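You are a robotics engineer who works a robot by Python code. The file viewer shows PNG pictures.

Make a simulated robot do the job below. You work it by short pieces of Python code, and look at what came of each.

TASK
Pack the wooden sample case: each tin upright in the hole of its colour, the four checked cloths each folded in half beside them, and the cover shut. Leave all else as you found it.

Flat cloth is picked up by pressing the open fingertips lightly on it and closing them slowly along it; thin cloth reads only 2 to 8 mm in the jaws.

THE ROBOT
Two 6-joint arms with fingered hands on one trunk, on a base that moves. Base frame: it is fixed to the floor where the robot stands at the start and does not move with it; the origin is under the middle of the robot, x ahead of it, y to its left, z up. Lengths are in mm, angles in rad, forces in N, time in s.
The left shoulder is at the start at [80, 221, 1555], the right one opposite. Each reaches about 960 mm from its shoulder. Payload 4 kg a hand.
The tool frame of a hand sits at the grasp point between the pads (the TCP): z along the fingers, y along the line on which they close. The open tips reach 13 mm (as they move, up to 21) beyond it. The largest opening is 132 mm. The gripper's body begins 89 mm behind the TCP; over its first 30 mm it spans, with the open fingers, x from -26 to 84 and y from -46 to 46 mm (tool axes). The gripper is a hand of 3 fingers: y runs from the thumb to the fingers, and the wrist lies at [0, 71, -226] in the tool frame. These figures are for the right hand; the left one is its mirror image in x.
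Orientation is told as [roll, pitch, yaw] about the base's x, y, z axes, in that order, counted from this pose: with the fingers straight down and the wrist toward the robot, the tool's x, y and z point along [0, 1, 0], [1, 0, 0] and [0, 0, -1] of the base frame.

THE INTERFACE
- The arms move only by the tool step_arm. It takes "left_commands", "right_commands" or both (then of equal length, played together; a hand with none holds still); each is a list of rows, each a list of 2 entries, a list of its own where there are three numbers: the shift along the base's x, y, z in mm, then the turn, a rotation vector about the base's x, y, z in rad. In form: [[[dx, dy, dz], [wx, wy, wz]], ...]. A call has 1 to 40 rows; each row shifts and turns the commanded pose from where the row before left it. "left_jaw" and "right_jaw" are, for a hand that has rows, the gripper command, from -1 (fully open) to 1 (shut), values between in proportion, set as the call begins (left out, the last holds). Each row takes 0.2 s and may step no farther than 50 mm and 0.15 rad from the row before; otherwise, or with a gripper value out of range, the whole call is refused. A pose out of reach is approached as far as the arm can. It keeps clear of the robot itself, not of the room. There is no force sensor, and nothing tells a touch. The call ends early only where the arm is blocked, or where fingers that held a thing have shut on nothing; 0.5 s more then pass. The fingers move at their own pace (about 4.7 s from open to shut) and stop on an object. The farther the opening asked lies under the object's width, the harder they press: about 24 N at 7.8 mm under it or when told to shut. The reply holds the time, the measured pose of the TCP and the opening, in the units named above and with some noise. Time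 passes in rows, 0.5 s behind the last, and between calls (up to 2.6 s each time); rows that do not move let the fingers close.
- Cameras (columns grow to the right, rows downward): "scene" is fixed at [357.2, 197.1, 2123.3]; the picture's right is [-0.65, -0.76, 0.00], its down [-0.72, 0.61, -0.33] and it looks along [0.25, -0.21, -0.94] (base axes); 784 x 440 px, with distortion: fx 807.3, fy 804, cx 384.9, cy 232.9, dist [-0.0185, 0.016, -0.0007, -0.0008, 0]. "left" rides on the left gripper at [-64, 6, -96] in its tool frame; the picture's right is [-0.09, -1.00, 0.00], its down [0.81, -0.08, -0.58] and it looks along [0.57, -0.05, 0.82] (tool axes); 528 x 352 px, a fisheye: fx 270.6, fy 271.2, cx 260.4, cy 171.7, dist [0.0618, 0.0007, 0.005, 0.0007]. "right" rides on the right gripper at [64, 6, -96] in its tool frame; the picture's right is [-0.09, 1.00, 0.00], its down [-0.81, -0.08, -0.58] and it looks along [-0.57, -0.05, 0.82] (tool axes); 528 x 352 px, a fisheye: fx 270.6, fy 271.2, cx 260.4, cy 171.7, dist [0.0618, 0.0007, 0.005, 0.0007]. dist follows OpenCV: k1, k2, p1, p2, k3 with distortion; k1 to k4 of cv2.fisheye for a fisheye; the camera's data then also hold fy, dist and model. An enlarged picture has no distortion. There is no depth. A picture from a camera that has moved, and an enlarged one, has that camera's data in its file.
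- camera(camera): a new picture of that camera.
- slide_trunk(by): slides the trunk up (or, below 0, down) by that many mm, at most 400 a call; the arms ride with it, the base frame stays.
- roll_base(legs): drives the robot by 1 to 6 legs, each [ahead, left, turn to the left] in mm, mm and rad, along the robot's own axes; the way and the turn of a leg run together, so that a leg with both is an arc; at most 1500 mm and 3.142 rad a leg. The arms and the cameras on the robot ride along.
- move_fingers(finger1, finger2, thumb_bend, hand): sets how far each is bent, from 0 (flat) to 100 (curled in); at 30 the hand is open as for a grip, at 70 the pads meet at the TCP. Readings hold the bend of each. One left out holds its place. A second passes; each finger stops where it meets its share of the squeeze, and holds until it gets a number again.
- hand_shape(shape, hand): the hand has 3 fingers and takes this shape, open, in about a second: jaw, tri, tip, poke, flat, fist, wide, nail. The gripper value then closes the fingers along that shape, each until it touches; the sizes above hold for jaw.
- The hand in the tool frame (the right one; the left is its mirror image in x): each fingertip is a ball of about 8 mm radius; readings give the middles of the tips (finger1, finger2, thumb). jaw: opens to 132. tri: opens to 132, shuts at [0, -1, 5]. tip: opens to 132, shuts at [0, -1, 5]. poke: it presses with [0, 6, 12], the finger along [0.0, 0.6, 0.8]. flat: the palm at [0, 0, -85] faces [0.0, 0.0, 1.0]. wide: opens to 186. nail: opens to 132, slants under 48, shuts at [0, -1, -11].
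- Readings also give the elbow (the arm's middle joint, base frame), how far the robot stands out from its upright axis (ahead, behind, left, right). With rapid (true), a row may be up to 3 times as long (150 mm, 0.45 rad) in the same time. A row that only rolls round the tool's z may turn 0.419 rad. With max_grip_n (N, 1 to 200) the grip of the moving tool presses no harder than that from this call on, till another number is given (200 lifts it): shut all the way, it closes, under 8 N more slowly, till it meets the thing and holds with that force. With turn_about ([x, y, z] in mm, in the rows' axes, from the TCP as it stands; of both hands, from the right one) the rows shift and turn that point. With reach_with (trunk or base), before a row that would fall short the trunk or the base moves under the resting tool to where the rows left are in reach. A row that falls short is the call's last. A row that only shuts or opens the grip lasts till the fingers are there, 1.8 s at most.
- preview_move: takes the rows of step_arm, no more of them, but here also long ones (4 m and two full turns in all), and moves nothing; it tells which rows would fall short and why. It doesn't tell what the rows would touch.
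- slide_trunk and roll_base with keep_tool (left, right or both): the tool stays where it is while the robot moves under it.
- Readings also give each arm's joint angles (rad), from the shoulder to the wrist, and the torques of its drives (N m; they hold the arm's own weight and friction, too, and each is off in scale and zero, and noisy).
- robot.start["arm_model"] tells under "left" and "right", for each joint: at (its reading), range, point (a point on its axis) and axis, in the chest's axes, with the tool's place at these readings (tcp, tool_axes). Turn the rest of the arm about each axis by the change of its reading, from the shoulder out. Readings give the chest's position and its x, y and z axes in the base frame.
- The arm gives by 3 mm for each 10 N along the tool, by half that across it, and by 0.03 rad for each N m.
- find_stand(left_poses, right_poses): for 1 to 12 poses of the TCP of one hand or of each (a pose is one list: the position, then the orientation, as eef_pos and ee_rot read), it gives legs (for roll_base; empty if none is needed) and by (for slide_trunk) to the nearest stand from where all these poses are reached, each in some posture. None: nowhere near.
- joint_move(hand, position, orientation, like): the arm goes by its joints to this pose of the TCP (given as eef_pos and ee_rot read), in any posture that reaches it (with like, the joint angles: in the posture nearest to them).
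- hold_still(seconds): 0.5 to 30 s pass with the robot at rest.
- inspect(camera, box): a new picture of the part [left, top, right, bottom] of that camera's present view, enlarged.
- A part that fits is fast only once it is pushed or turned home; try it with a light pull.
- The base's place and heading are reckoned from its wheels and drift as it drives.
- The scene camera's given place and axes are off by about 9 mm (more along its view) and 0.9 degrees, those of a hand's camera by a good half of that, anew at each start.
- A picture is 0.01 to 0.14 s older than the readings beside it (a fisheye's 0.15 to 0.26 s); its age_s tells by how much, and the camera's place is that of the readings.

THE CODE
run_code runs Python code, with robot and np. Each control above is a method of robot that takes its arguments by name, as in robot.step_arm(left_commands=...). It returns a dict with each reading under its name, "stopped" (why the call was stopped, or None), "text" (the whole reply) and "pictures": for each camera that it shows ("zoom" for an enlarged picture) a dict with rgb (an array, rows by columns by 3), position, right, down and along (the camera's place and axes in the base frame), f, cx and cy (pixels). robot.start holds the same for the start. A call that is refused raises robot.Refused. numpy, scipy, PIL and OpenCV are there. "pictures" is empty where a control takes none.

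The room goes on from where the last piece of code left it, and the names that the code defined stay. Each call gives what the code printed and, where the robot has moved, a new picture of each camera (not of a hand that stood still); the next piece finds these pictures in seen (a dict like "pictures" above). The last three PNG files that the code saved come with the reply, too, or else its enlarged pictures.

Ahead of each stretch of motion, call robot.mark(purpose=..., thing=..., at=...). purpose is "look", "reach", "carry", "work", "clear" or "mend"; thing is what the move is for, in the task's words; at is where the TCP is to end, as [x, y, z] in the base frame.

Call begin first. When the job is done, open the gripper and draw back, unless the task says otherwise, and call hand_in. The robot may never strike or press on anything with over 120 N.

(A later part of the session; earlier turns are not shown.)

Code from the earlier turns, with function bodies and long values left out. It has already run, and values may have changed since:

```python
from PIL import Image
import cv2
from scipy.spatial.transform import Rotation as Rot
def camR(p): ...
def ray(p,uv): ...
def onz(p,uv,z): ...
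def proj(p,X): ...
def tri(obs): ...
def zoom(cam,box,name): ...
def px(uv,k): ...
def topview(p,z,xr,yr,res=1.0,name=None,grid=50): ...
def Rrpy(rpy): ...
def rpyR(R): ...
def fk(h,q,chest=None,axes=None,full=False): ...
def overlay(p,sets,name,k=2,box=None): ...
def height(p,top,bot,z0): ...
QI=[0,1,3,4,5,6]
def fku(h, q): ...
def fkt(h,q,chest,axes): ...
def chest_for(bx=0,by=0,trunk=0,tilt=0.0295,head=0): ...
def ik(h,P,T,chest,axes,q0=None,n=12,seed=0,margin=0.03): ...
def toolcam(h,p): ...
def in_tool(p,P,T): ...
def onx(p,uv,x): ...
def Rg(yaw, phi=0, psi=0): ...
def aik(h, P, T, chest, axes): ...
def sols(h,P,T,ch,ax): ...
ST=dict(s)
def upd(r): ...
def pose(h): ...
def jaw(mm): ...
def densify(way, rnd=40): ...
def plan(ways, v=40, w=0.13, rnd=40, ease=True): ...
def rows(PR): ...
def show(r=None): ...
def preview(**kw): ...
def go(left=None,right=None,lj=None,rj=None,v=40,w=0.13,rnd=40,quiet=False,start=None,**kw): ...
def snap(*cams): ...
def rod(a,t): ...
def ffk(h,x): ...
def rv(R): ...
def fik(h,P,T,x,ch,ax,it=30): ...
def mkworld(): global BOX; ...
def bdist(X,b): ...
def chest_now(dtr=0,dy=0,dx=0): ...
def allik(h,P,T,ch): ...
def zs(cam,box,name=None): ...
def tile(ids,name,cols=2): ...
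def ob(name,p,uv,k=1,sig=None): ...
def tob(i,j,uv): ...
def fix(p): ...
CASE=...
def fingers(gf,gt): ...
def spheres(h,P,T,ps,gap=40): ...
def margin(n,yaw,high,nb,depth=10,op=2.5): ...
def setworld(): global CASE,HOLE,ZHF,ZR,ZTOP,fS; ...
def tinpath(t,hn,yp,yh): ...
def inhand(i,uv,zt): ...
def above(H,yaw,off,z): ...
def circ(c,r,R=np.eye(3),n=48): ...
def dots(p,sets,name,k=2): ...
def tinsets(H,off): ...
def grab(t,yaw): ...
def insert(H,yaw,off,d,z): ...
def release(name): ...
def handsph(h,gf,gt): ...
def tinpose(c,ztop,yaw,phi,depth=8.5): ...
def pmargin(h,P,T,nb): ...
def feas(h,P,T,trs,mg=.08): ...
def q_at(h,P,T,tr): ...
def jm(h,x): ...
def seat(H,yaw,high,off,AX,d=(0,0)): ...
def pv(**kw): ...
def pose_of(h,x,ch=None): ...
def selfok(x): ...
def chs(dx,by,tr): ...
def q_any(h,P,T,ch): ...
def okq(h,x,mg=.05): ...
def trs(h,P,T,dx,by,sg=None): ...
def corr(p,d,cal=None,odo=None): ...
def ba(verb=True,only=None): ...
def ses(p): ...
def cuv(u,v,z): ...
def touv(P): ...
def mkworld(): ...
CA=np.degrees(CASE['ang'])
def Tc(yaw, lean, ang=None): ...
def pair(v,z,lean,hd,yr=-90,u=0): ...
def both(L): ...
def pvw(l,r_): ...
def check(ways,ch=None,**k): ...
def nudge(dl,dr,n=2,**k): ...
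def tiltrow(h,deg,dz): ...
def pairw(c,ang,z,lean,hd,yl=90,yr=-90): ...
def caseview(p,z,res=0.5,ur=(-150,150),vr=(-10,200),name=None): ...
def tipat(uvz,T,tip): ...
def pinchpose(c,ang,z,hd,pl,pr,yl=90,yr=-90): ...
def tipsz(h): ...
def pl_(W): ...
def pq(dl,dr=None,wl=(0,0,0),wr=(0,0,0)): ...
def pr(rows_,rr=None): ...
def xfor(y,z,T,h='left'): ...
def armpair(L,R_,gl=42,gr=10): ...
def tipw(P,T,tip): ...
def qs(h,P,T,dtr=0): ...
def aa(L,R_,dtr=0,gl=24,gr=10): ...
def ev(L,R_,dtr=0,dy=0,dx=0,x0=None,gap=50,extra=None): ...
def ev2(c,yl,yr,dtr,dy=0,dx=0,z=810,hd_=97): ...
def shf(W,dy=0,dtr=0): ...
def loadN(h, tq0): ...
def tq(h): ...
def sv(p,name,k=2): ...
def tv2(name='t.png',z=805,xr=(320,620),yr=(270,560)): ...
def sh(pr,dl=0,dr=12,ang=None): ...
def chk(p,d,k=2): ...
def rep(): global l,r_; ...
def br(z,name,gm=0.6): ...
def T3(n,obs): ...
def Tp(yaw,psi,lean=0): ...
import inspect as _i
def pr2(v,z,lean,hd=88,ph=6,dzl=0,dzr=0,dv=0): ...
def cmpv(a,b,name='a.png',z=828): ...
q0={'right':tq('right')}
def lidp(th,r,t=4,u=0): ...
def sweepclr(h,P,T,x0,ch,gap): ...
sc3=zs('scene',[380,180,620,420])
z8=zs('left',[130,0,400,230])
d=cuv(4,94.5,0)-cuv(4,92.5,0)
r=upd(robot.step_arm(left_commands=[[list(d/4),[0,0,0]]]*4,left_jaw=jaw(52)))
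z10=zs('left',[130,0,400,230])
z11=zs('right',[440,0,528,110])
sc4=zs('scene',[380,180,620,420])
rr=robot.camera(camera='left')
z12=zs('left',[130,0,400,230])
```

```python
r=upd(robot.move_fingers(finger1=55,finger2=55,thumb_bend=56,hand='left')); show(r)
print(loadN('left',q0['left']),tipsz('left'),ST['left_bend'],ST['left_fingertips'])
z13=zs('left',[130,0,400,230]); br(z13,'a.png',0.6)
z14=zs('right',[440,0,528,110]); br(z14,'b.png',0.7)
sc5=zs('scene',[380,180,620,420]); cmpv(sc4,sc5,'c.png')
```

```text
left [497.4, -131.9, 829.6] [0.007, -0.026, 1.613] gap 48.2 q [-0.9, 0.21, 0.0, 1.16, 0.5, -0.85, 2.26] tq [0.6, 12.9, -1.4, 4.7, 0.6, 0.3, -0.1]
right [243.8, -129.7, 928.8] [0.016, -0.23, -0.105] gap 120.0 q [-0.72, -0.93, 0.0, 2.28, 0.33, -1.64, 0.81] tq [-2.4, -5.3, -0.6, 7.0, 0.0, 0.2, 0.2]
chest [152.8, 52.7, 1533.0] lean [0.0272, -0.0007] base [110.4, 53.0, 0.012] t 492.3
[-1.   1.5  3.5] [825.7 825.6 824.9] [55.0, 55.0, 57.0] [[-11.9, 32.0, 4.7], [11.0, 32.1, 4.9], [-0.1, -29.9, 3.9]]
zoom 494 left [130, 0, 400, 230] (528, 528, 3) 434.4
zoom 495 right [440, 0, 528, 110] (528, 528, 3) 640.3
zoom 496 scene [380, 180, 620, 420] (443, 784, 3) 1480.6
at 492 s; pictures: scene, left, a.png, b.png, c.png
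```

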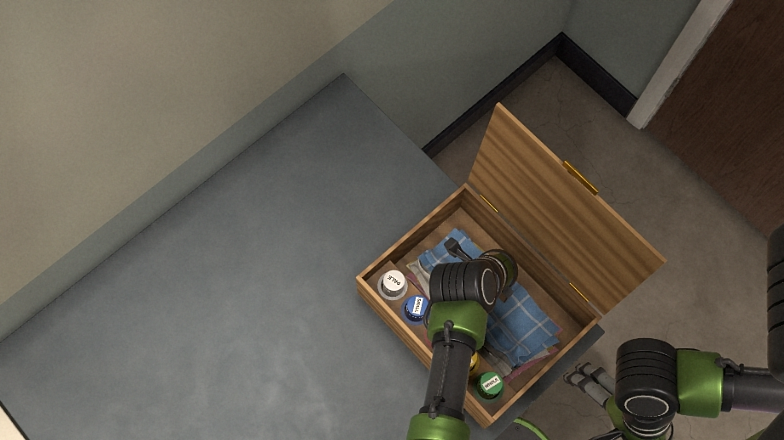

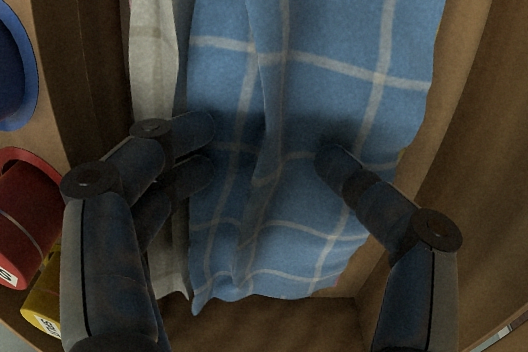

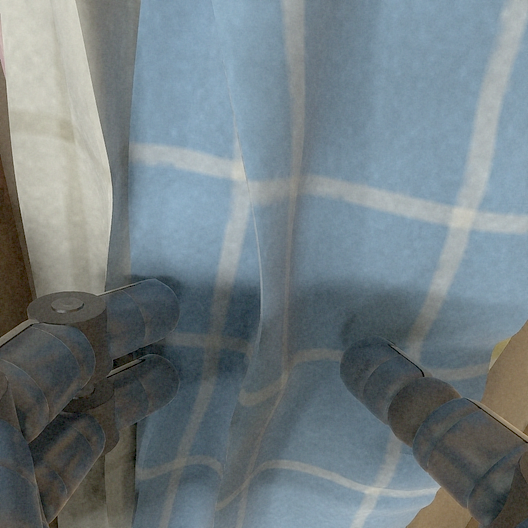

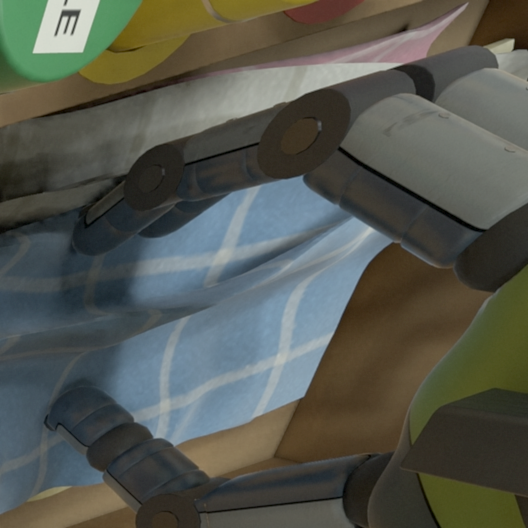

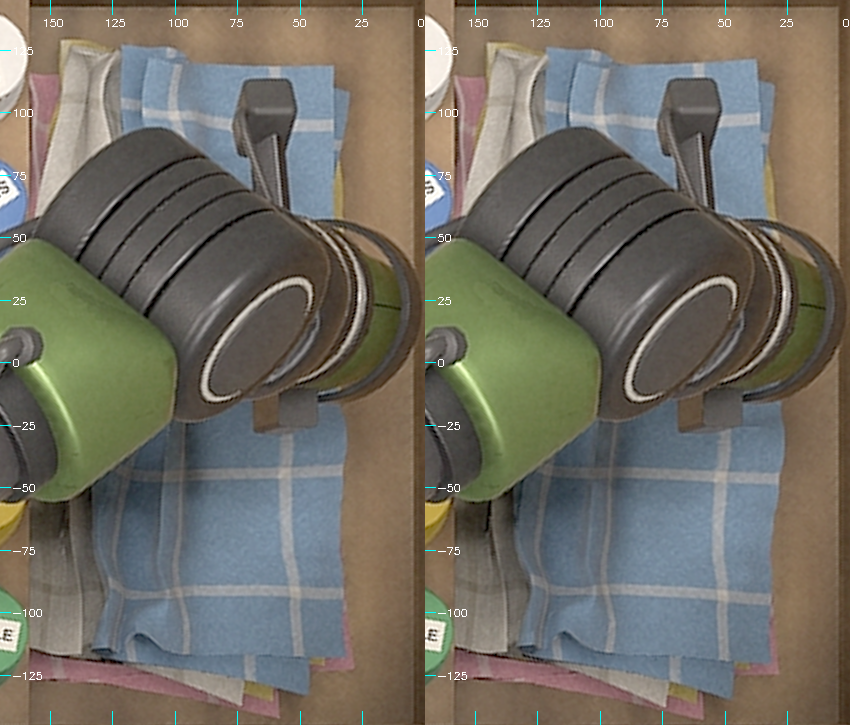

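```python
P,T=pose('left'); print(touv(P))
Rz=Rot.from_euler('z',np.radians(CA)).as_matrix()
wv=Rz@np.array([-np.radians(1.6),0,0])
r=upd(robot.step_arm(left_commands=[[[0,0,-0.6],list(wv/2)]]*2)); show(r)
print(loadN('left',q0['left']),tipsz('left'),ST['left_bend'],ST['left_fingertips'])
r=upd(robot.move_fingers(finger1=48,finger2=48,thumb_bend=52,hand='left')); show(r)
print(loadN('left',q0['left']),tipsz('left'),ST['left_bend'],ST['left_fingertips'])
z15=zs('left',[130,0,400,230]); br(z15,'a.png',0.6)
z16=zs('right',[440,0,528,110]); br(z16,'b.png',0.7)
sc6=zs('scene',[380,180,620,420]); cmpv(sc5,sc6,'c.png')
```

```text
[  3.68  95.01 829.6 ]
left [497.3, -132.3, 829.1] [0.0, 0.0, 1.614] gap 48.8 q [-0.89, 0.19, 0.0, 1.17, 0.52, -0.83, 2.23] tq [1.1, 12.3, -1.6, 4.4, 0.7, 0.4, -0.2]
right [243.7, -129.6, 928.8] [0.016, -0.23, -0.105] gap 120.0 q [-0.72, -0.93, 0.0, 2.28, 0.33, -1.64, 0.81] tq [-2.6, -5.2, 0.9, 6.0, -0.2, 0.2, 0.3]
chest [152.6, 52.9, 1533.0] lean [0.0271, -0.0005] base [110.4, 52.9, 0.012] t 493.1
[-1.6  1.   4.4] [824.4 823.4 825.2] [55.0, 55.0, 57.0] [[-11.9, 32.0, 4.7], [11.8, 32.9, 5.7], [-0.1, -29.9, 3.9]]
left [498.1, -132.9, 828.7] [0.002, 0.004, 1.614] gap 66.3 q [-0.89, 0.19, 0.0, 1.17, 0.53, -0.83, 2.23] tq [1.3, 12.2, -1.6, 4.3, 0.4, 0.1, -0.1]
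right [243.7, -129.8, 928.8] [0.016, -0.23, -0.105] gap 120.0 q [-0.72, -0.93, 0.0, 2.28, 0.33, -1.64, 0.81] tq [-1.3, -5.3, 1.1, 6.8, 0.2, 0.2, 0.1]
chest [152.7, 52.4, 1533.0] lean [0.0272, -0.0008] base [110.4, 52.9, 0.012] t 494.3
[-1.5 -0.1  3.7] [822.9 823.3 825.1] [49.0, 49.0, 52.0] [[-11.5, 42.4, 5.6], [12.3, 44.3, 5.2], [-0.3, -38.5, 3.8]]
zoom 497 left [130, 0, 400, 230] (528, 528, 3) 434.4
zoom 498 right [440, 0, 528, 110] (528, 528, 3) 640.3
zoom 499 scene [380, 180, 620, 420] (443, 784, 3) 1480.6
at 494 s; pictures: scene, left, a.png, b.png, c.png
```

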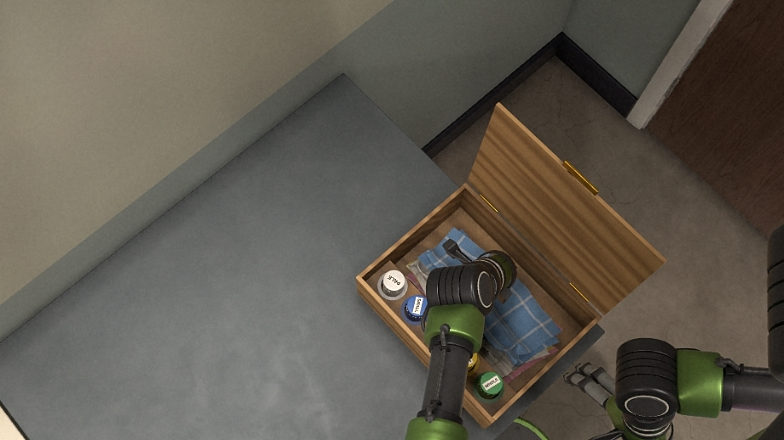

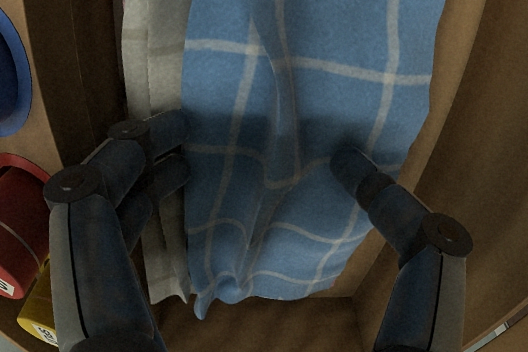

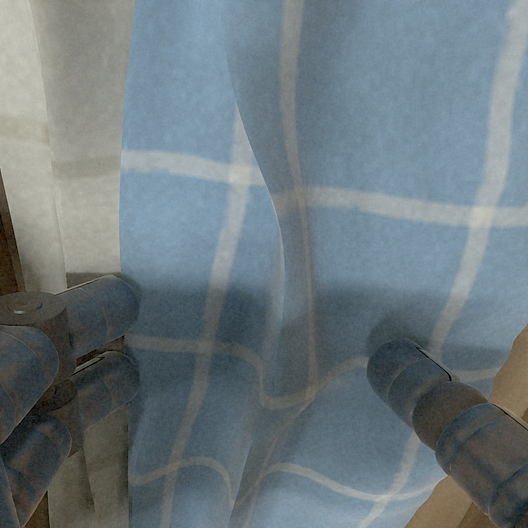

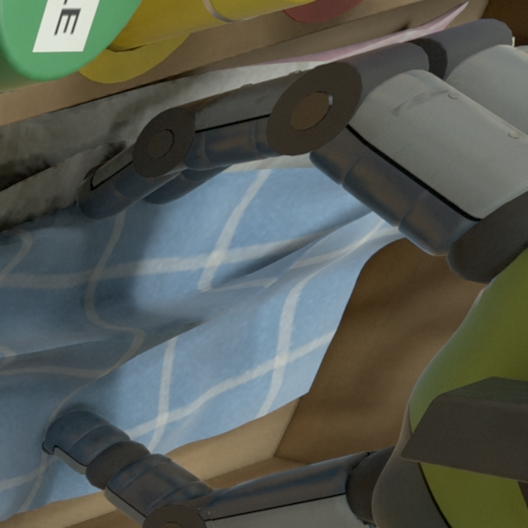

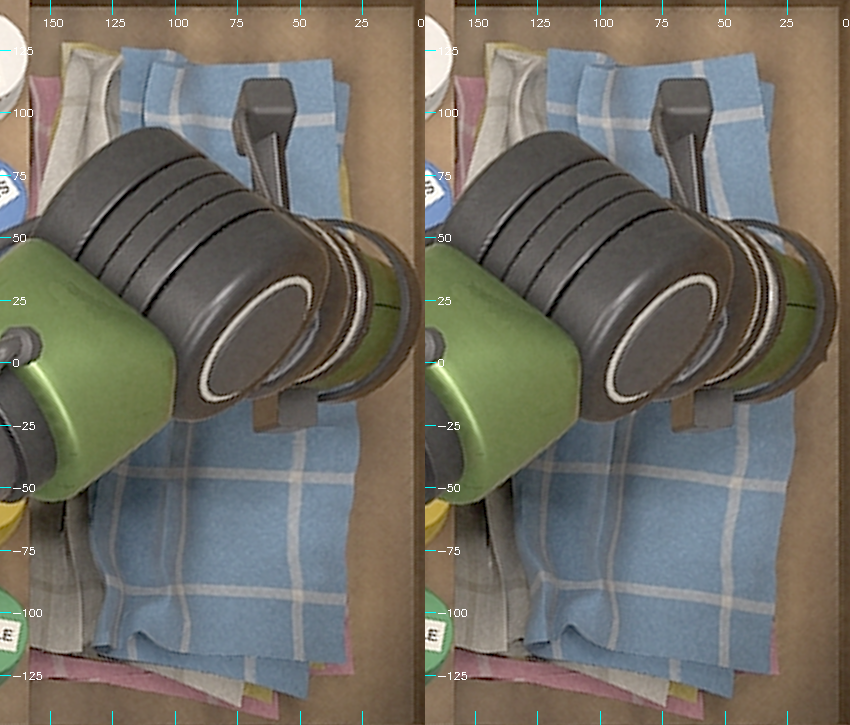

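```python
P,T=pose('left')
W=[(cuv(8,94,856),Tc(90,0)),(cuv(78,90,856),Tc(90,0))]
check({'left':[pose('left')]+W+[(cuv(78,90,828.5),Tc(90,0))]},gap=66)
print(pvw(W+[(cuv(78,90,828.5),Tc(90,0))],[pose('right')]*3))
robot.mark(purpose='reach',thing='blue cloth (far end of the pleat)',at=cuv(78,90,829).round().tolist())
r=go(left=[(cuv(4,94.5,846),Tc(90,0))],v=10,quiet=True)
r=go(left=[(cuv(20,93,858),Tc(90,0)),(cuv(78,90,856),Tc(90,0))],lj=40,v=16,rnd=10)
print(ST['left_bend'],ST['left_fingertips'])
z17=zs('left',[130,0,400,230]); br(z17,'a.png',0.6)
z18=zs('right',[440,0,528,110]); br(z18,'b.png',0.7)
sc7=zs('scene',[380,180,620,420]); cmpv(sc6,sc7,'c.png')
```

```text
left n 4 ikerr 0.0 margin(j,row) (0.74, 6, 1) step 0.15 end [-0.78, 0.36, 0.93, 0.62, -0.84, 2.05] {'wallF': (14, 16, 4), 'wallR': (18, 58, 3), 'lid': (30, 58, 3), 'table': (12, 19, 0), 'rack': (4, 35, 0), 'tins': (11, 39, 0)}
every row is in reach
left [571.7, -133.5, 856.4] [-0.002, -0.005, 1.609] gap 39.6 q [-0.78, 0.33, 0.0, 1.07, 0.56, -0.92, 2.13] tq [0.3, 16.3, -1.5, 5.6, 0.6, 0.3, -0.1]
right [243.9, -130.0, 928.8] [0.016, -0.23, -0.105] gap 120.0 q [-0.73, -0.93, 0.0, 2.28, 0.34, -1.64, 0.81] tq [-2.5, -6.1, 1.3, 7.3, 0.2, 0.1, -0.0]
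chest [153.3, 52.3, 1533.0] lean [0.0276, -0.001] base [110.4, 52.9, 0.012] t 497.2
 err left [-0.2  0.3  0.4] [0.005, -0.002, -0.003] rows 6
[58.0, 58.0, 58.0] [[-12.0, 26.7, 4.8], [11.1, 26.7, 5.2], [-0.3, -29.5, 3.8]]
zoom 500 left [130, 0, 400, 230] (528, 528, 3) 434.4
zoom 501 right [440, 0, 528, 110] (528, 528, 3) 640.3
zoom 502 scene [380, 180, 620, 420] (443, 784, 3) 1480.6
at 497 s; pictures: scene, left, a.png, b.png, c.png
```

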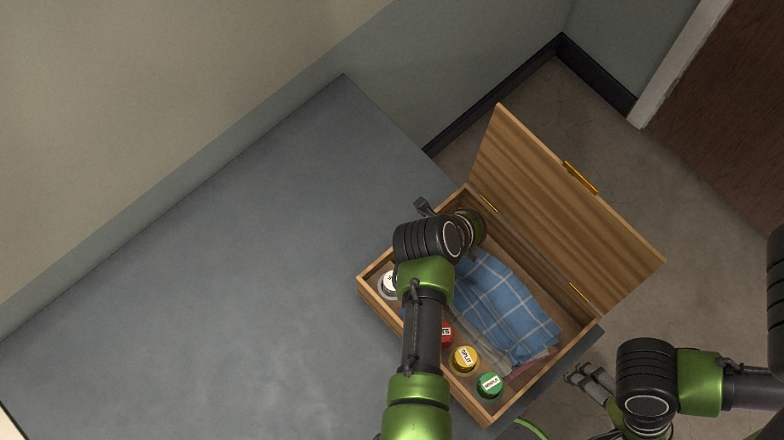

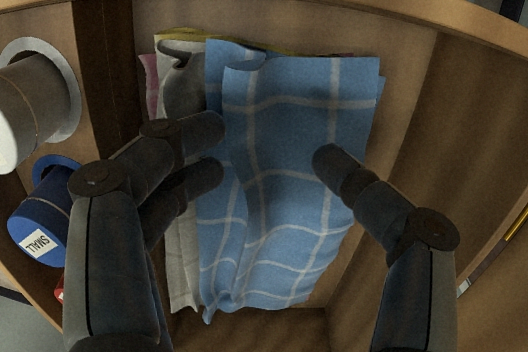

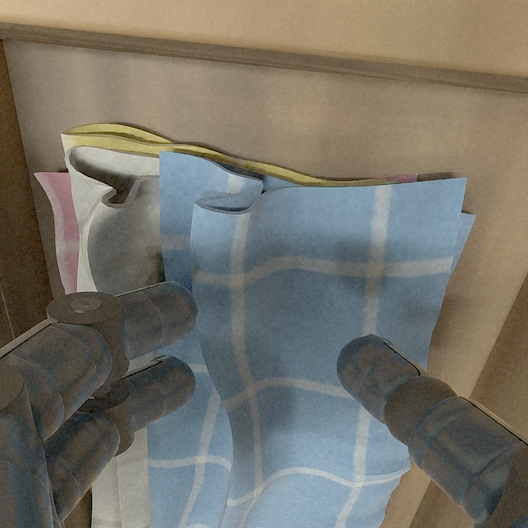

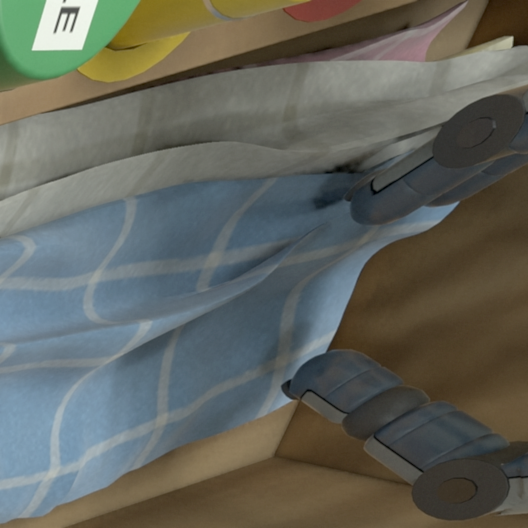

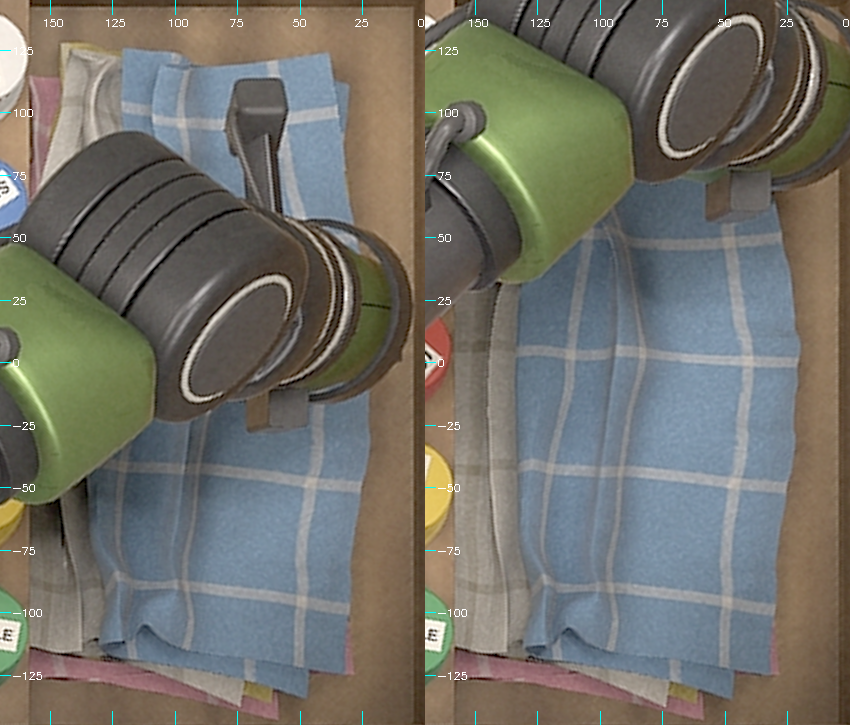

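```python
q0['left']=tq('left')
r=go(left=[(cuv(78,92,848),Tc(90,-0.5)),(cuv(78,92,836),Tc(90,-0.7)),(cuv(78,92,828.7),Tc(90,-0.7))],v=7,rnd=3)
print(loadN('left',q0['left']),tipsz('left'),ST['left_bend'],ST['left_fingertips'])
z19=zs('left',[130,0,400,230]); br(z19,'a.png',0.6)
robot.mark(purpose='work',thing='blue cloth (spread the pleat flat)',at=cuv(78,92,829).round().tolist())
r=upd(robot.move_fingers(finger1=57,finger2=57,thumb_bend=47,hand='left')); show(r)
print(loadN('left',q0['left']),tipsz('left'),ST['left_bend'],ST['left_fingertips'])
z20=zs('left',[130,0,400,230]); br(z20,'b.png',0.6)
sc8=zs('scene',[380,180,620,420]); cmpv(sc7,sc8,'c.png')
```

```text
left [568.4, -128.8, 827.7] [0.014, -0.014, 1.621] gap 42.2 q [-0.77, 0.36, 0.0, 0.93, 0.61, -0.85, 2.07] tq [0.0, -0.0, -1.8, -5.4, -0.7, -2.2, 0.4]
right [243.2, -129.7, 928.6] [0.016, -0.23, -0.105] gap 120.0 q [-0.72, -0.93, 0.0, 2.28, 0.33, -1.64, 0.81] tq [-2.2, -5.4, 0.1, 5.9, -0.0, 0.0, 0.1]
chest [151.8, 52.7, 1533.4] lean [0.0265, -0.0006] base [110.5, 52.9, 0.012] t 498.9
 err left [-3.4  3.  -1. ] [0.001, 0.014, 0.009] rows 5
[ 4.7 -4.7 22.3] [823.1 823.  823.8] [59.0, 59.0, 56.0] [[-12.0, 26.7, 4.8], [11.1, 26.7, 5.2], [-0.4, -30.0, 3.5]]
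zoom 503 left [130, 0, 400, 230] (528, 528, 3) 434.4
left [552.4, -115.4, 824.8] [0.038, -0.01, 1.637] gap 49.0 q [-0.77, 0.31, 0.0, 1.0, 0.61, -0.87, 2.1] tq [-3.6, -20.7, -1.9, -21.4, -1.2, -5.3, 0.9]
right [243.3, -128.3, 927.4] [0.016, -0.229, -0.106] gap 120.0 q [-0.69, -0.92, 0.0, 2.28, 0.33, -1.66, 0.77] tq [-3.3, -5.1, 0.2, 6.7, 0.2, 0.1, 0.1]
chest [149.5, 55.2, 1533.6] lean [0.0248, 0.001] base [110.6, 52.9, 0.012] t 500.1
STOPPED stopped (left hand): the arm was blocked; the commanded pose is now the measured one
[11.5 -1.8 60.6] [821.5 822.6 824. ] [62.0, 61.0, 48.0] [[-12.2, 21.7, 3.1], [12.0, 23.3, 2.9], [0.7, -40.3, 0.4]]
zoom 504 left [130, 0, 400, 230] (528, 528, 3) 434.4
zoom 505 scene [380, 180, 620, 420] (443, 784, 3) 1480.6
at 500 s; pictures: scene, left, a.png, b.png, c.png
```

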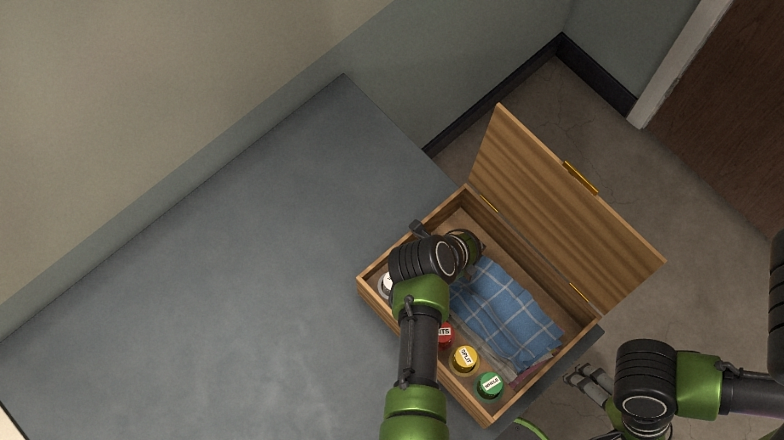

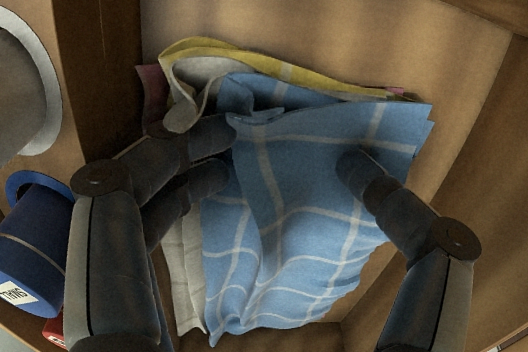

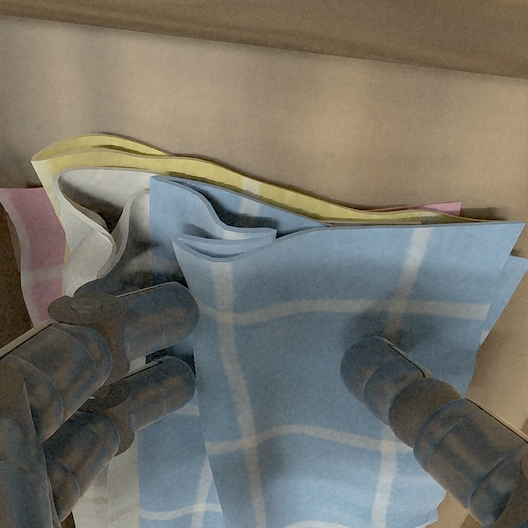

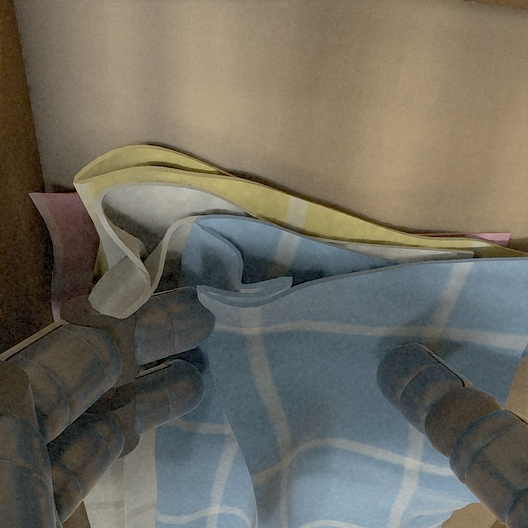

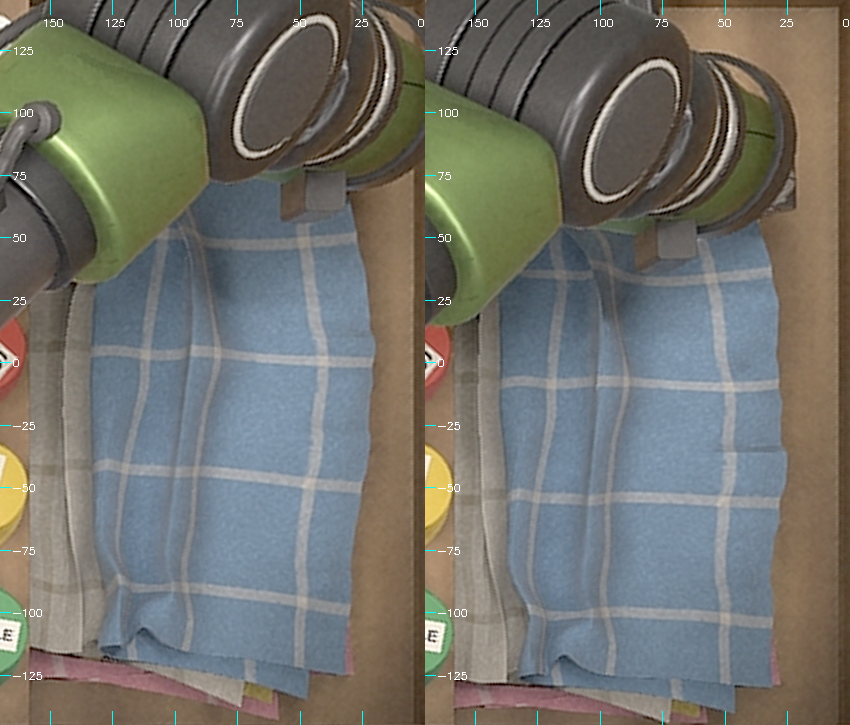

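```python
robot.mark(purpose='mend',thing='blue cloth (lift the hand off)',at=cuv(55,100,870).round().tolist())
rowsL=[[[0,0,5],[0,0,0]],[[0,0,8],[0,0,0]],[[0,-1,10],[0,0,0]],[[-1,-3,12],[0,0,0]],[[-1,-3,12],[0,0,0]]]
print(robot.preview_move(left_commands=rowsL)['text'][:200])
r=upd(robot.step_arm(left_commands=rowsL)); show(r)
print(touv(pose('left')[0]),loadN('left',q0['left']),tipsz('left'),ST['left_bend'],ST['left_fingertips'])
z21=zs('left',[60,0,460,330]); br(z21,'a.png',0.6)
z22=zs('right',[400,0,528,130]); br(z22,'b.png',0.7)
sc9=zs('scene',[380,180,620,420],'c.png')
```

```text
every row is in reach
left fingertips at the last pose, as now bent (base frame): [[574.0, -106.0, 869.0], [550.0, -105.0, 869.0], [566.0, -169.0, 870.0]]
left [549.6, -115.2, 825.5] [0.066, -0.012, 1.653] gap 50.6 q [-0.76, 0.3, 0.0, 1.01, 0.62, -0.89, 2.12] tq [1.3, -21.9, -1.4, -19.6, -3.0, -5.7, 0.8]
right [244.8, -130.8, 927.1] [0.019, -0.225, -0.112] gap 120.0 q [-0.66, -0.92, 0.0, 2.28, 0.32, -1.67, 0.75] tq [-3.0, -5.5, 0.2, 7.2, 0.0, 0.1, 0.2]
chest [150.6, 51.0, 1533.3] lean [0.0258, -0.0016] base [110.4, 52.6, 0.012] t 500.8
STOPPED stopped in row 1 (left hand): the arm was blocked; the commanded pose is now the measured one
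[ 56.53 109.54 825.5 ] [ 11.9 -16.8  47.9] [822.7 822.2 823.6] [61.0, 58.0, 48.0] [[-12.7, 24.4, 2.3], [11.4, 28.1, 4.4], [0.6, -41.4, 1.4]]
zoom 506 left [60, 0, 460, 330] (528, 528, 3) 264.0
zoom 507 right [400, 0, 528, 130] (528, 528, 3) 511.7
zoom 508 scene [380, 180, 620, 420] (443, 784, 3) 1480.6
at 501 s; pictures: scene, a.png, b.png, c.png
```

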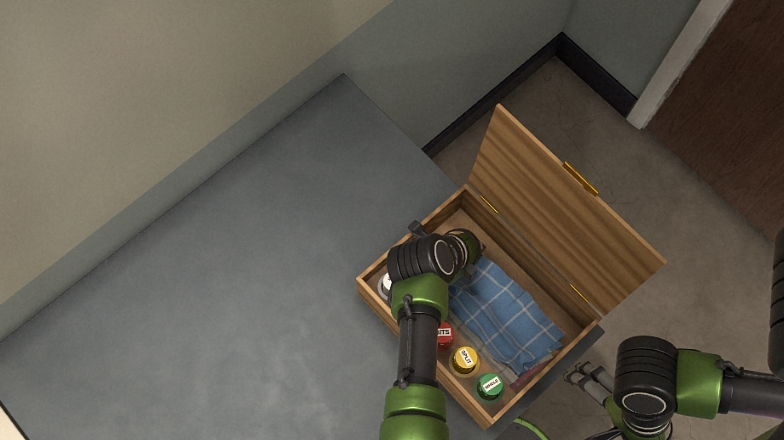

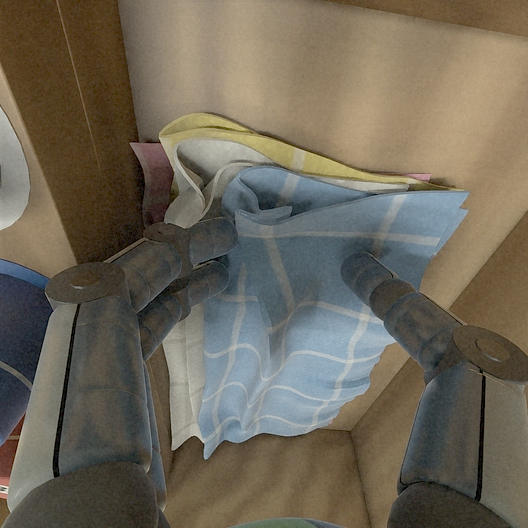

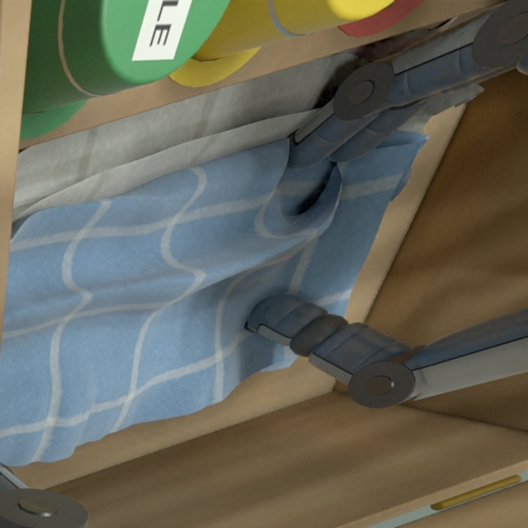

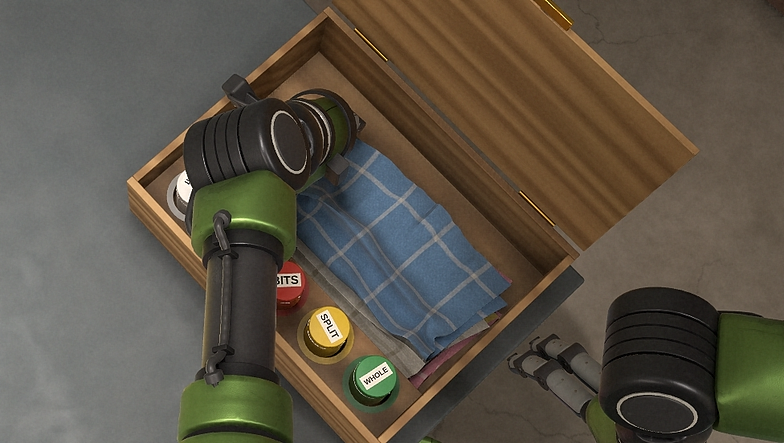

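```python
print(r['text'])
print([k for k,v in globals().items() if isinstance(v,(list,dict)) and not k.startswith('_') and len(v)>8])
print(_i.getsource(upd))
print(robot.preview_move(left_commands=[[[0,0,40],[0,0,0]]])['text'])
```

```text
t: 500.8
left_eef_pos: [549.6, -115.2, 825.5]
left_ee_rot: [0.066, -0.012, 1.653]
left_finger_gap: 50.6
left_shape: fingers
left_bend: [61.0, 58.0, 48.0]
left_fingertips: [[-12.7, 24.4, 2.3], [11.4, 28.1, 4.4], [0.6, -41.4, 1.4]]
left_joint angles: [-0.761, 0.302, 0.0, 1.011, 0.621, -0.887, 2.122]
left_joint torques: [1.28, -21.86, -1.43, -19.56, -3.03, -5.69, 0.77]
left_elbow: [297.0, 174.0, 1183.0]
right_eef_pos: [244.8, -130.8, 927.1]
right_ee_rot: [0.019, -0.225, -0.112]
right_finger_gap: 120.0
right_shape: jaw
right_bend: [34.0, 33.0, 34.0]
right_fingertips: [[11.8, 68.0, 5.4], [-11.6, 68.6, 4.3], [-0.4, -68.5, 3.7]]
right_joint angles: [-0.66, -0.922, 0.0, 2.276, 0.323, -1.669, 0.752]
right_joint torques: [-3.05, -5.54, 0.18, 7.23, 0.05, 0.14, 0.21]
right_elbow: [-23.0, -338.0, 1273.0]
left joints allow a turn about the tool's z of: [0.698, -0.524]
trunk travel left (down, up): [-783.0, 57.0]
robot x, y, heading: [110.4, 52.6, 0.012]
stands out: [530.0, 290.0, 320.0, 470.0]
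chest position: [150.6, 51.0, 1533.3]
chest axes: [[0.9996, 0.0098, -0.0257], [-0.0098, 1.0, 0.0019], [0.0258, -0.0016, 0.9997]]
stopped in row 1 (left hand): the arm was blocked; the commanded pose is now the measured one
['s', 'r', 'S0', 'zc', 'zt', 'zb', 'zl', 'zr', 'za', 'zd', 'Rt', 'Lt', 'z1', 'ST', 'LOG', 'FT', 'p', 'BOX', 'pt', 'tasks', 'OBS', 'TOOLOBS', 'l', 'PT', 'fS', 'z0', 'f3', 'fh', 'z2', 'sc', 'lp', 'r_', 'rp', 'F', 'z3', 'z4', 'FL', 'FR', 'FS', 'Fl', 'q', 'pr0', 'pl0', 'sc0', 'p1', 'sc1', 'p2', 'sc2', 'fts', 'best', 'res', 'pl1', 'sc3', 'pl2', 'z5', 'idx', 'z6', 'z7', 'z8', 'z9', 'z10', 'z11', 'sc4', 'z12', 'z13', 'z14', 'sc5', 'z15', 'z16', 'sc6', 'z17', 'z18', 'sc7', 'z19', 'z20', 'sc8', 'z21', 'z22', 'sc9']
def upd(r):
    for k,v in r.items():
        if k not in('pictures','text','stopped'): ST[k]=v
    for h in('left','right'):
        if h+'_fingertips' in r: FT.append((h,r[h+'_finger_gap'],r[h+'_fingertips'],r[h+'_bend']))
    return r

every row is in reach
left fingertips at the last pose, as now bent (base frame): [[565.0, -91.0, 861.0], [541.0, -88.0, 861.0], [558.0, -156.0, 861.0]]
at 501 s; pictures: scene
```

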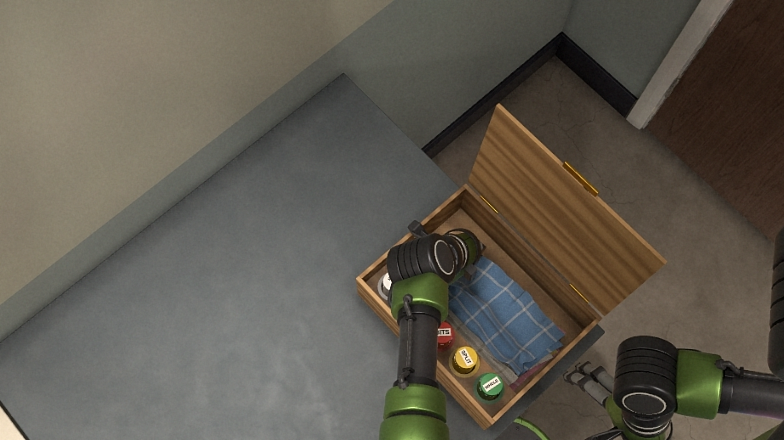

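```python
r=upd(robot.slide_trunk(by=52)); show(r)
print(touv(pose('left')[0]),loadN('left',q0['left']),tipsz('left'),ST['left_bend'],ST['left_fingertips'])
print(r['text'][-300:])
```

```text
left [553.3, -115.1, 873.6] [0.054, -0.021, 1.646] gap 63.3 q [-0.77, 0.31, 0.0, 0.99, 0.61, -0.87, 2.12] tq [0.8, 15.4, -1.4, 5.3, 0.6, 0.1, -0.1]
right [246.5, -130.4, 979.5] [0.019, -0.223, -0.112] gap 120.0 q [-0.68, -0.93, 0.0, 2.28, 0.33, -1.66, 0.77] tq [-2.7, -5.7, -0.4, 6.1, 0.1, 0.2, 0.2]
chest [155.3, 51.4, 1585.5] lean [0.0279, -0.0015] base [110.4, 52.9, 0.012] t 502.1
[ 60.23 109.48 873.6 ] [ 0.4 -1.8 -0.4] [867.2 871.  868. ] [56.0, 60.0, 47.0] [[-12.4, 31.7, 6.4], [12.0, 24.9, 3.8], [0.2, -46.9, 4.6]]
.15]
right_elbow: [-20.0, -343.0, 1327.0]
trunk travel left (down, up): [-835.0, 5.0]
robot x, y, heading: [110.4, 52.9, 0.012]
stands out: [540.0, 290.0, 320.0, 480.0]
chest position: [155.3, 51.4, 1585.5]
chest axes: [[0.9996, 0.0106, -0.0279], [-0.0106, 0.9999, 0.0018], [0.0279, -0.0015, 0.9996]]
at 502 s; pictures: scene, right, left
```

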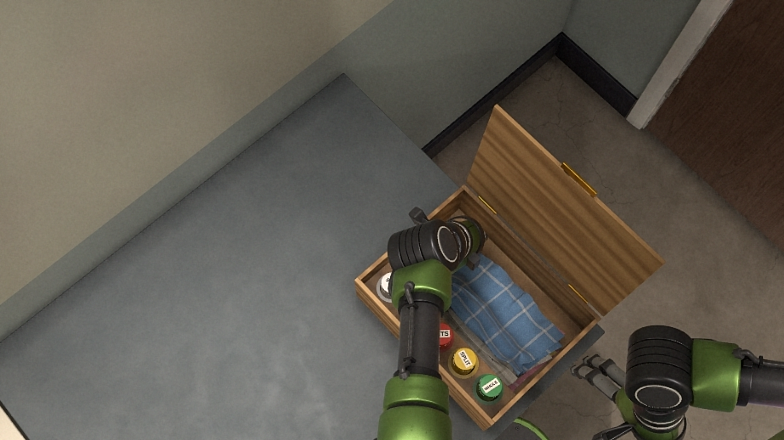

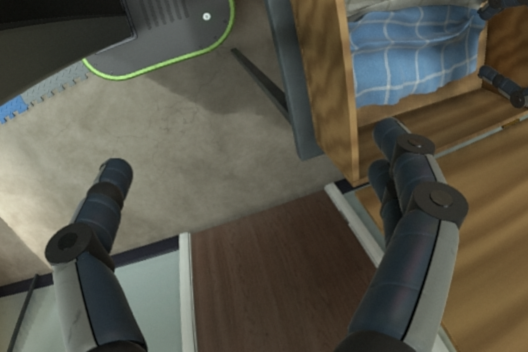

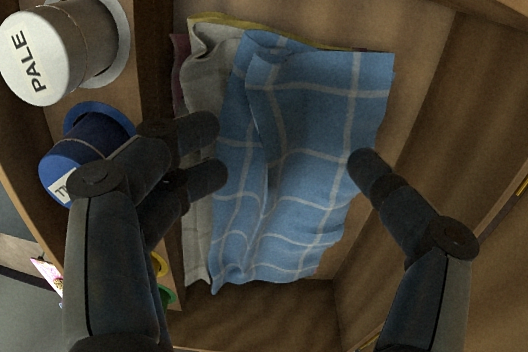

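```python
z23=zs('left',[100,0,440,320]); br(z23,'a.png',0.6)
sc10=zs('scene',[380,180,620,420],'b.png')
# shift of the case: register the unoccluded case parts between the earlier and the present scene picture
def shiftpx(a,b,box):
    A=cv2.cvtColor(a['rgb'],cv2.COLOR_RGB2GRAY).astype(np.float32); B=cv2.cvtColor(b['rgb'],cv2.COLOR_RGB2GRAY).astype(np.float32)
    x0,y0,x1,y1=box; t=A[y0:y1,x0:x1]; S=B[y0-14:y1+14,x0-14:x1+14]
    t=cv2.resize(t,None,fx=4,fy=4,interpolation=cv2.INTER_CUBIC); S=cv2.resize(S,None,fx=4,fy=4,interpolation=cv2.INTER_CUBIC)
    m_=cv2.matchTemplate(S,t,cv2.TM_CCOEFF_NORMED); _,mx,_,loc=cv2.minMaxLoc(m_); return np.array(loc)/4-14,round(mx,2)
for n,c,zz in (('FL',(132,183),900),('NR',(575,255),900),('green',(372,378),897),('lidN',(690,152),1140),('hinge',(537,207),901)):
    d,mx=shiftpx(sc3,sc10,(c[0]-18,c[1]-18,c[0]+18,c[1]+18)); c=np.array(c,float)
    print(n,d,mx,touv(onz(fix(sc3),c,zz)).round(1),(touv(onz(fix(sc10),c+d,zz))-touv(onz(fix(sc3),c,zz))).round(1))
```

```text
zoom 509 left [100, 0, 440, 320] (528, 528, 3) 327.7
zoom 510 scene [380, 180, 620, 420] (443, 784, 3) 1480.6
FL [-2.25  4.25] 0.99 [146.7 231.2 900. ] [-1.5  3.9  0. ]
NR [-1.5  2.5] 0.9 [-150.8   -3.7  900. ] [-0.6  2.5  0. ]
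green [-1.    4.75] 0.95 [-109.   194.8  897. ] [-2.2  3.3  0. ]
lidN [-2.25  2.5 ] 0.91 [-149.5  -31.2 1140. ] [-0.2  2.5  0. ]
hinge [-2.    2.25] 0.96 [-100.6   -9.9  901. ] [-0.2  2.7  0. ]
at 502 s; pictures: a.png, b.png
```

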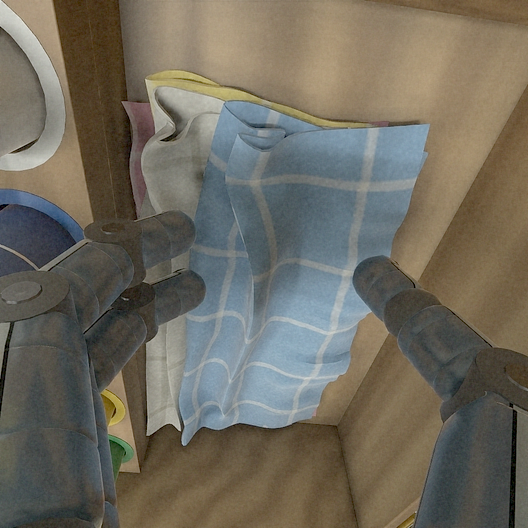

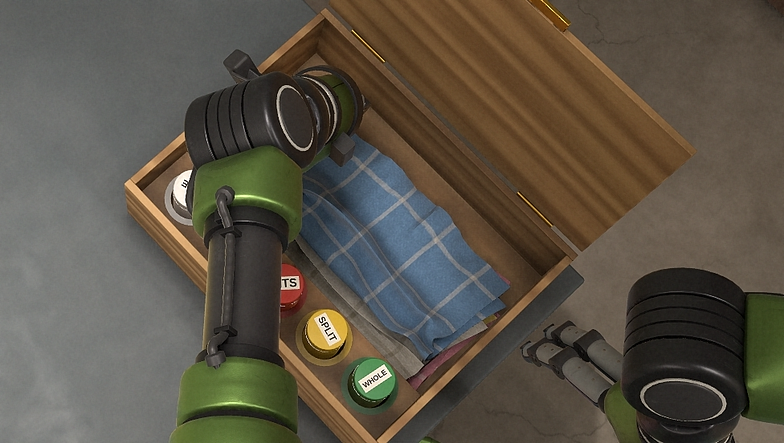

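```python
dC=cuv(-1,3.2,0)-cuv(0,0,0); CASE['c']=(np.array(CASE['c'])+dC[:2]).tolist()
for k in BOX:
    if k not in('table','room'): BOX[k]=(BOX[k][0]+dC,BOX[k][1],BOX[k][2])
pl3=snap('left')
Image.fromarray(np.hstack([caseview(x,826,res=0.4,ur=(-150,150),vr=(0,175)) for x in (sc10,pl3)])).save('a.png')
```

```text
pic 511 left
at 502 s; pictures: a.png
```

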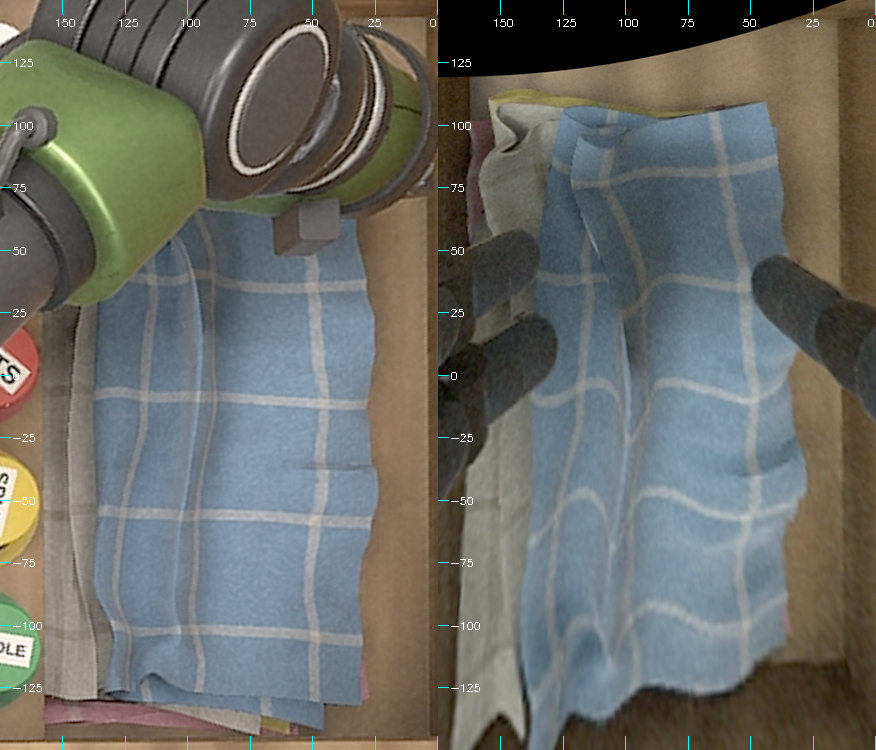

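```python
xL=np.array(ST['left_joint angles'])[QI]; xR=np.array(ST['right_joint angles'])[QI]
for dtr in (-100,-125,-150):
    ch=chest_now(dtr); dn=np.array(ST['chest axes'])[2]*dtr
    print('dtr',dtr); Rn=(pose('right')[0]+dn,pose('right')[1])
    x2=check({'left':[pose('left'),(cuv(58,98,850),Tc(90,-.7)),(cuv(58,98,829),Tc(90,-.7))],'right':[Rn]*3},ch=ch,gap=50)
    print('  sweep',sweepclr('right',*Rn,xR,ch,120))
    xs=x2['left']
    for th in (95.5,75,50,25,0):
        lam=np.interp(th,[0,95.5],[60,20]); xs,e,ps=fik('left',lidp(th,240),Tc(90,lam),xs,*ch,it=100); print('    ',th,round(lam),xs.round(2),round(e,1),ps[2].round())
```

```text
dtr -100
left n 3 ikerr 0.0 margin(j,row) (0.71, 6, 1) step 0.08 end [-0.8, 0.24, 1.25, 0.51, -1.0, 2.22] {'wallF': (19, 16, 3), 'wallR': (28, 58, 3), 'table': (12, 48, 3), 'rack': (4, 34, 3), 'tins': (8, 33, 0)}
right n 3 ikerr 0.0 margin(j,row) (0.23, 2, 3) step 0.00 end [-0.68, -0.93, 2.28, 0.33, -1.66, 0.78] {}
arm-arm 165 at row 3
  sweep (np.float64(19.0), array([-0.68, -0.93,  2.28,  0.33, -1.66,  0.78]))
     95.5 20 [-0.98  0.39  1.85  0.49 -1.3   2.68] 0.1 [ 322.  126. 1149.]
     75 29 [-0.82  0.15  2.11  0.69 -1.25  2.55] 0.0 [ 283.  207. 1117.]
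     50 39 [-0.55 -0.15  2.19  1.11 -1.15  2.16] 0.0 [ 202.  284. 1108.]
     25 50 [-0.28 -0.3   1.96  1.54 -1.26  1.63] 0.0 [ 148.  294. 1117.]
     0 60 [-0.14 -0.23  1.47  1.79 -1.47  1.19] 0.1 [ 173.  280. 1111.]
dtr -125
left n 3 ikerr 0.1 margin(j,row) (0.67, 6, 1) step 0.08 end [-0.8, 0.23, 1.34, 0.49, -1.07, 2.26] {'wallF': (19, 16, 3), 'wallR': (28, 58, 3), 'table': (12, 48, 3), 'rack': (4, 34, 3), 'tins': (8, 33, 0)}
right n 3 ikerr 0.0 margin(j,row) (0.23, 2, 3) step 0.00 end [-0.68, -0.93, 2.28, 0.33, -1.66, 0.78] {}
arm-arm 165 at row 3
  sweep (np.float64(20.0), array([-0.68, -0.93,  2.28,  0.33, -1.66,  0.78]))
     95.5 20 [-0.98  0.43  1.88  0.48 -1.35  2.71] 0.0 [ 328.  116. 1131.]
     75 29 [-0.82  0.19  2.15  0.68 -1.3   2.6 ] 0.0 [ 293.  196. 1095.]
     50 39 [-0.55 -0.13  2.24  1.08 -1.19  2.24] 0.0 [ 210.  279. 1082.]
     25 50 [-0.28 -0.3   2.03  1.51 -1.27  1.71] 0.0 [ 147.  294. 1092.]
     0 60 [-0.14 -0.25  1.57  1.79 -1.46  1.26] 0.1 [ 162.  281. 1088.]
dtr -150
left n 3 ikerr 0.0 margin(j,row) (0.64, 6, 1) step 0.07 end [-0.8, 0.23, 1.42, 0.47, -1.13, 2.3] {'wallF': (19, 16, 3), 'wallR': (28, 58, 3), 'table': (12, 48, 3), 'rack': (4, 34, 3), 'tins': (8, 33, 0)}
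right n 3 ikerr 0.0 margin(j,row) (0.23, 2, 3) step 0.00 end [-0.68, -0.93, 2.28, 0.33, -1.66, 0.78] {'table': (33, 18, 3)}
arm-arm 165 at row 3
  sweep (np.float64(21.0), array([-0.68, -0.93,  2.28,  0.33, -1.66,  0.78]))
     95.5 20 [-0.98  0.47  1.9   0.47 -1.41  2.73] 0.0 [ 335.  105. 1114.]
     75 29 [-0.82  0.23  2.17  0.67 -1.36  2.65] 0.0 [ 304.  184. 1075.]
     50 39 [-0.55 -0.09  2.29  1.05 -1.23  2.31] 0.0 [ 221.  272. 1057.]
     25 50 [-0.28 -0.29  2.1   1.49 -1.27  1.79] 0.0 [ 149.  293. 1066.]
     0 60 [-0.14 -0.28  1.67  1.78 -1.44  1.33] 0.1 [ 153.  282. 1065.]
at 502 s; pictures: none, as the robot has not moved
```

```python
robot.mark(purpose='reach',thing='blue cloth (far end of the pleat)',at=cuv(58,98,829).round().tolist())
r=upd(robot.slide_trunk(by=-110,keep_tool='left')); show(r)
W=[(cuv(58,98,856),Tc(90,-0.7))]
print(pvw(W+[(cuv(58,98,829),Tc(90,-.7))],[pose('right')]*2))
if not r['stopped']:
    r=go(left=W,lj=38,v=8,w=0.03)
print(touv(pose('left')[0]),ST['left_bend'],ST['left_fingertips'])
z24=zs('left',[130,0,400,230]); br(z24,'a.png',0.6)
Image.fromarray(caseview(z24,826,res=0.3,ur=(-30,130),vr=(10,170))).save('b.png')
```

```text
left [555.0, -115.6, 875.8] [0.051, -0.014, 1.644] gap 63.8 q [-0.77, 0.24, 0.0, 1.42, 0.5, -1.18, 2.33] tq [0.7, 15.4, -1.4, 5.6, 0.7, 0.3, -0.1]
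right [245.9, -129.4, 869.6] [0.019, -0.225, -0.11] gap 120.0 q [-0.65, -0.92, 0.0, 2.28, 0.32, -1.67, 0.75] tq [-2.6, -5.0, -0.3, 7.0, 0.1, 0.3, 0.1]
chest [151.6, 52.5, 1475.9] lean [0.0275, -0.0008] base [110.4, 52.9, 0.012] t 504.6
every row is in reach
left [550.0, -123.2, 855.8] [0.002, -0.009, 1.614] gap 37.1 q [-0.8, 0.23, 0.0, 1.38, 0.48, -1.1, 2.28] tq [1.1, 14.5, -1.5, 6.1, 0.8, 0.4, -0.1]
right [245.7, -129.4, 869.3] [0.019, -0.225, -0.11] gap 120.0 q [-0.66, -0.92, 0.0, 2.28, 0.32, -1.67, 0.75] tq [-2.5, -5.5, 0.2, 7.2, -0.2, 0.2, 0.1]
chest [151.6, 52.5, 1475.8] lean [0.0274, -0.0008] base [110.4, 52.9, 0.012] t 506.0
 err left [-0.4  0.3 -0.2] [-0.003, 0.002, 0.002] rows 4
[ 57.6   98.33 855.8 ] [59.0, 59.0, 58.0] [[-12.1, 26.0, 4.9], [12.6, 26.1, 7.2], [0.1, -28.1, 3.7]]
zoom 512 left [130, 0, 400, 230] (528, 528, 3) 434.4
at 506 s; pictures: scene, right, left, a.png, b.png
```

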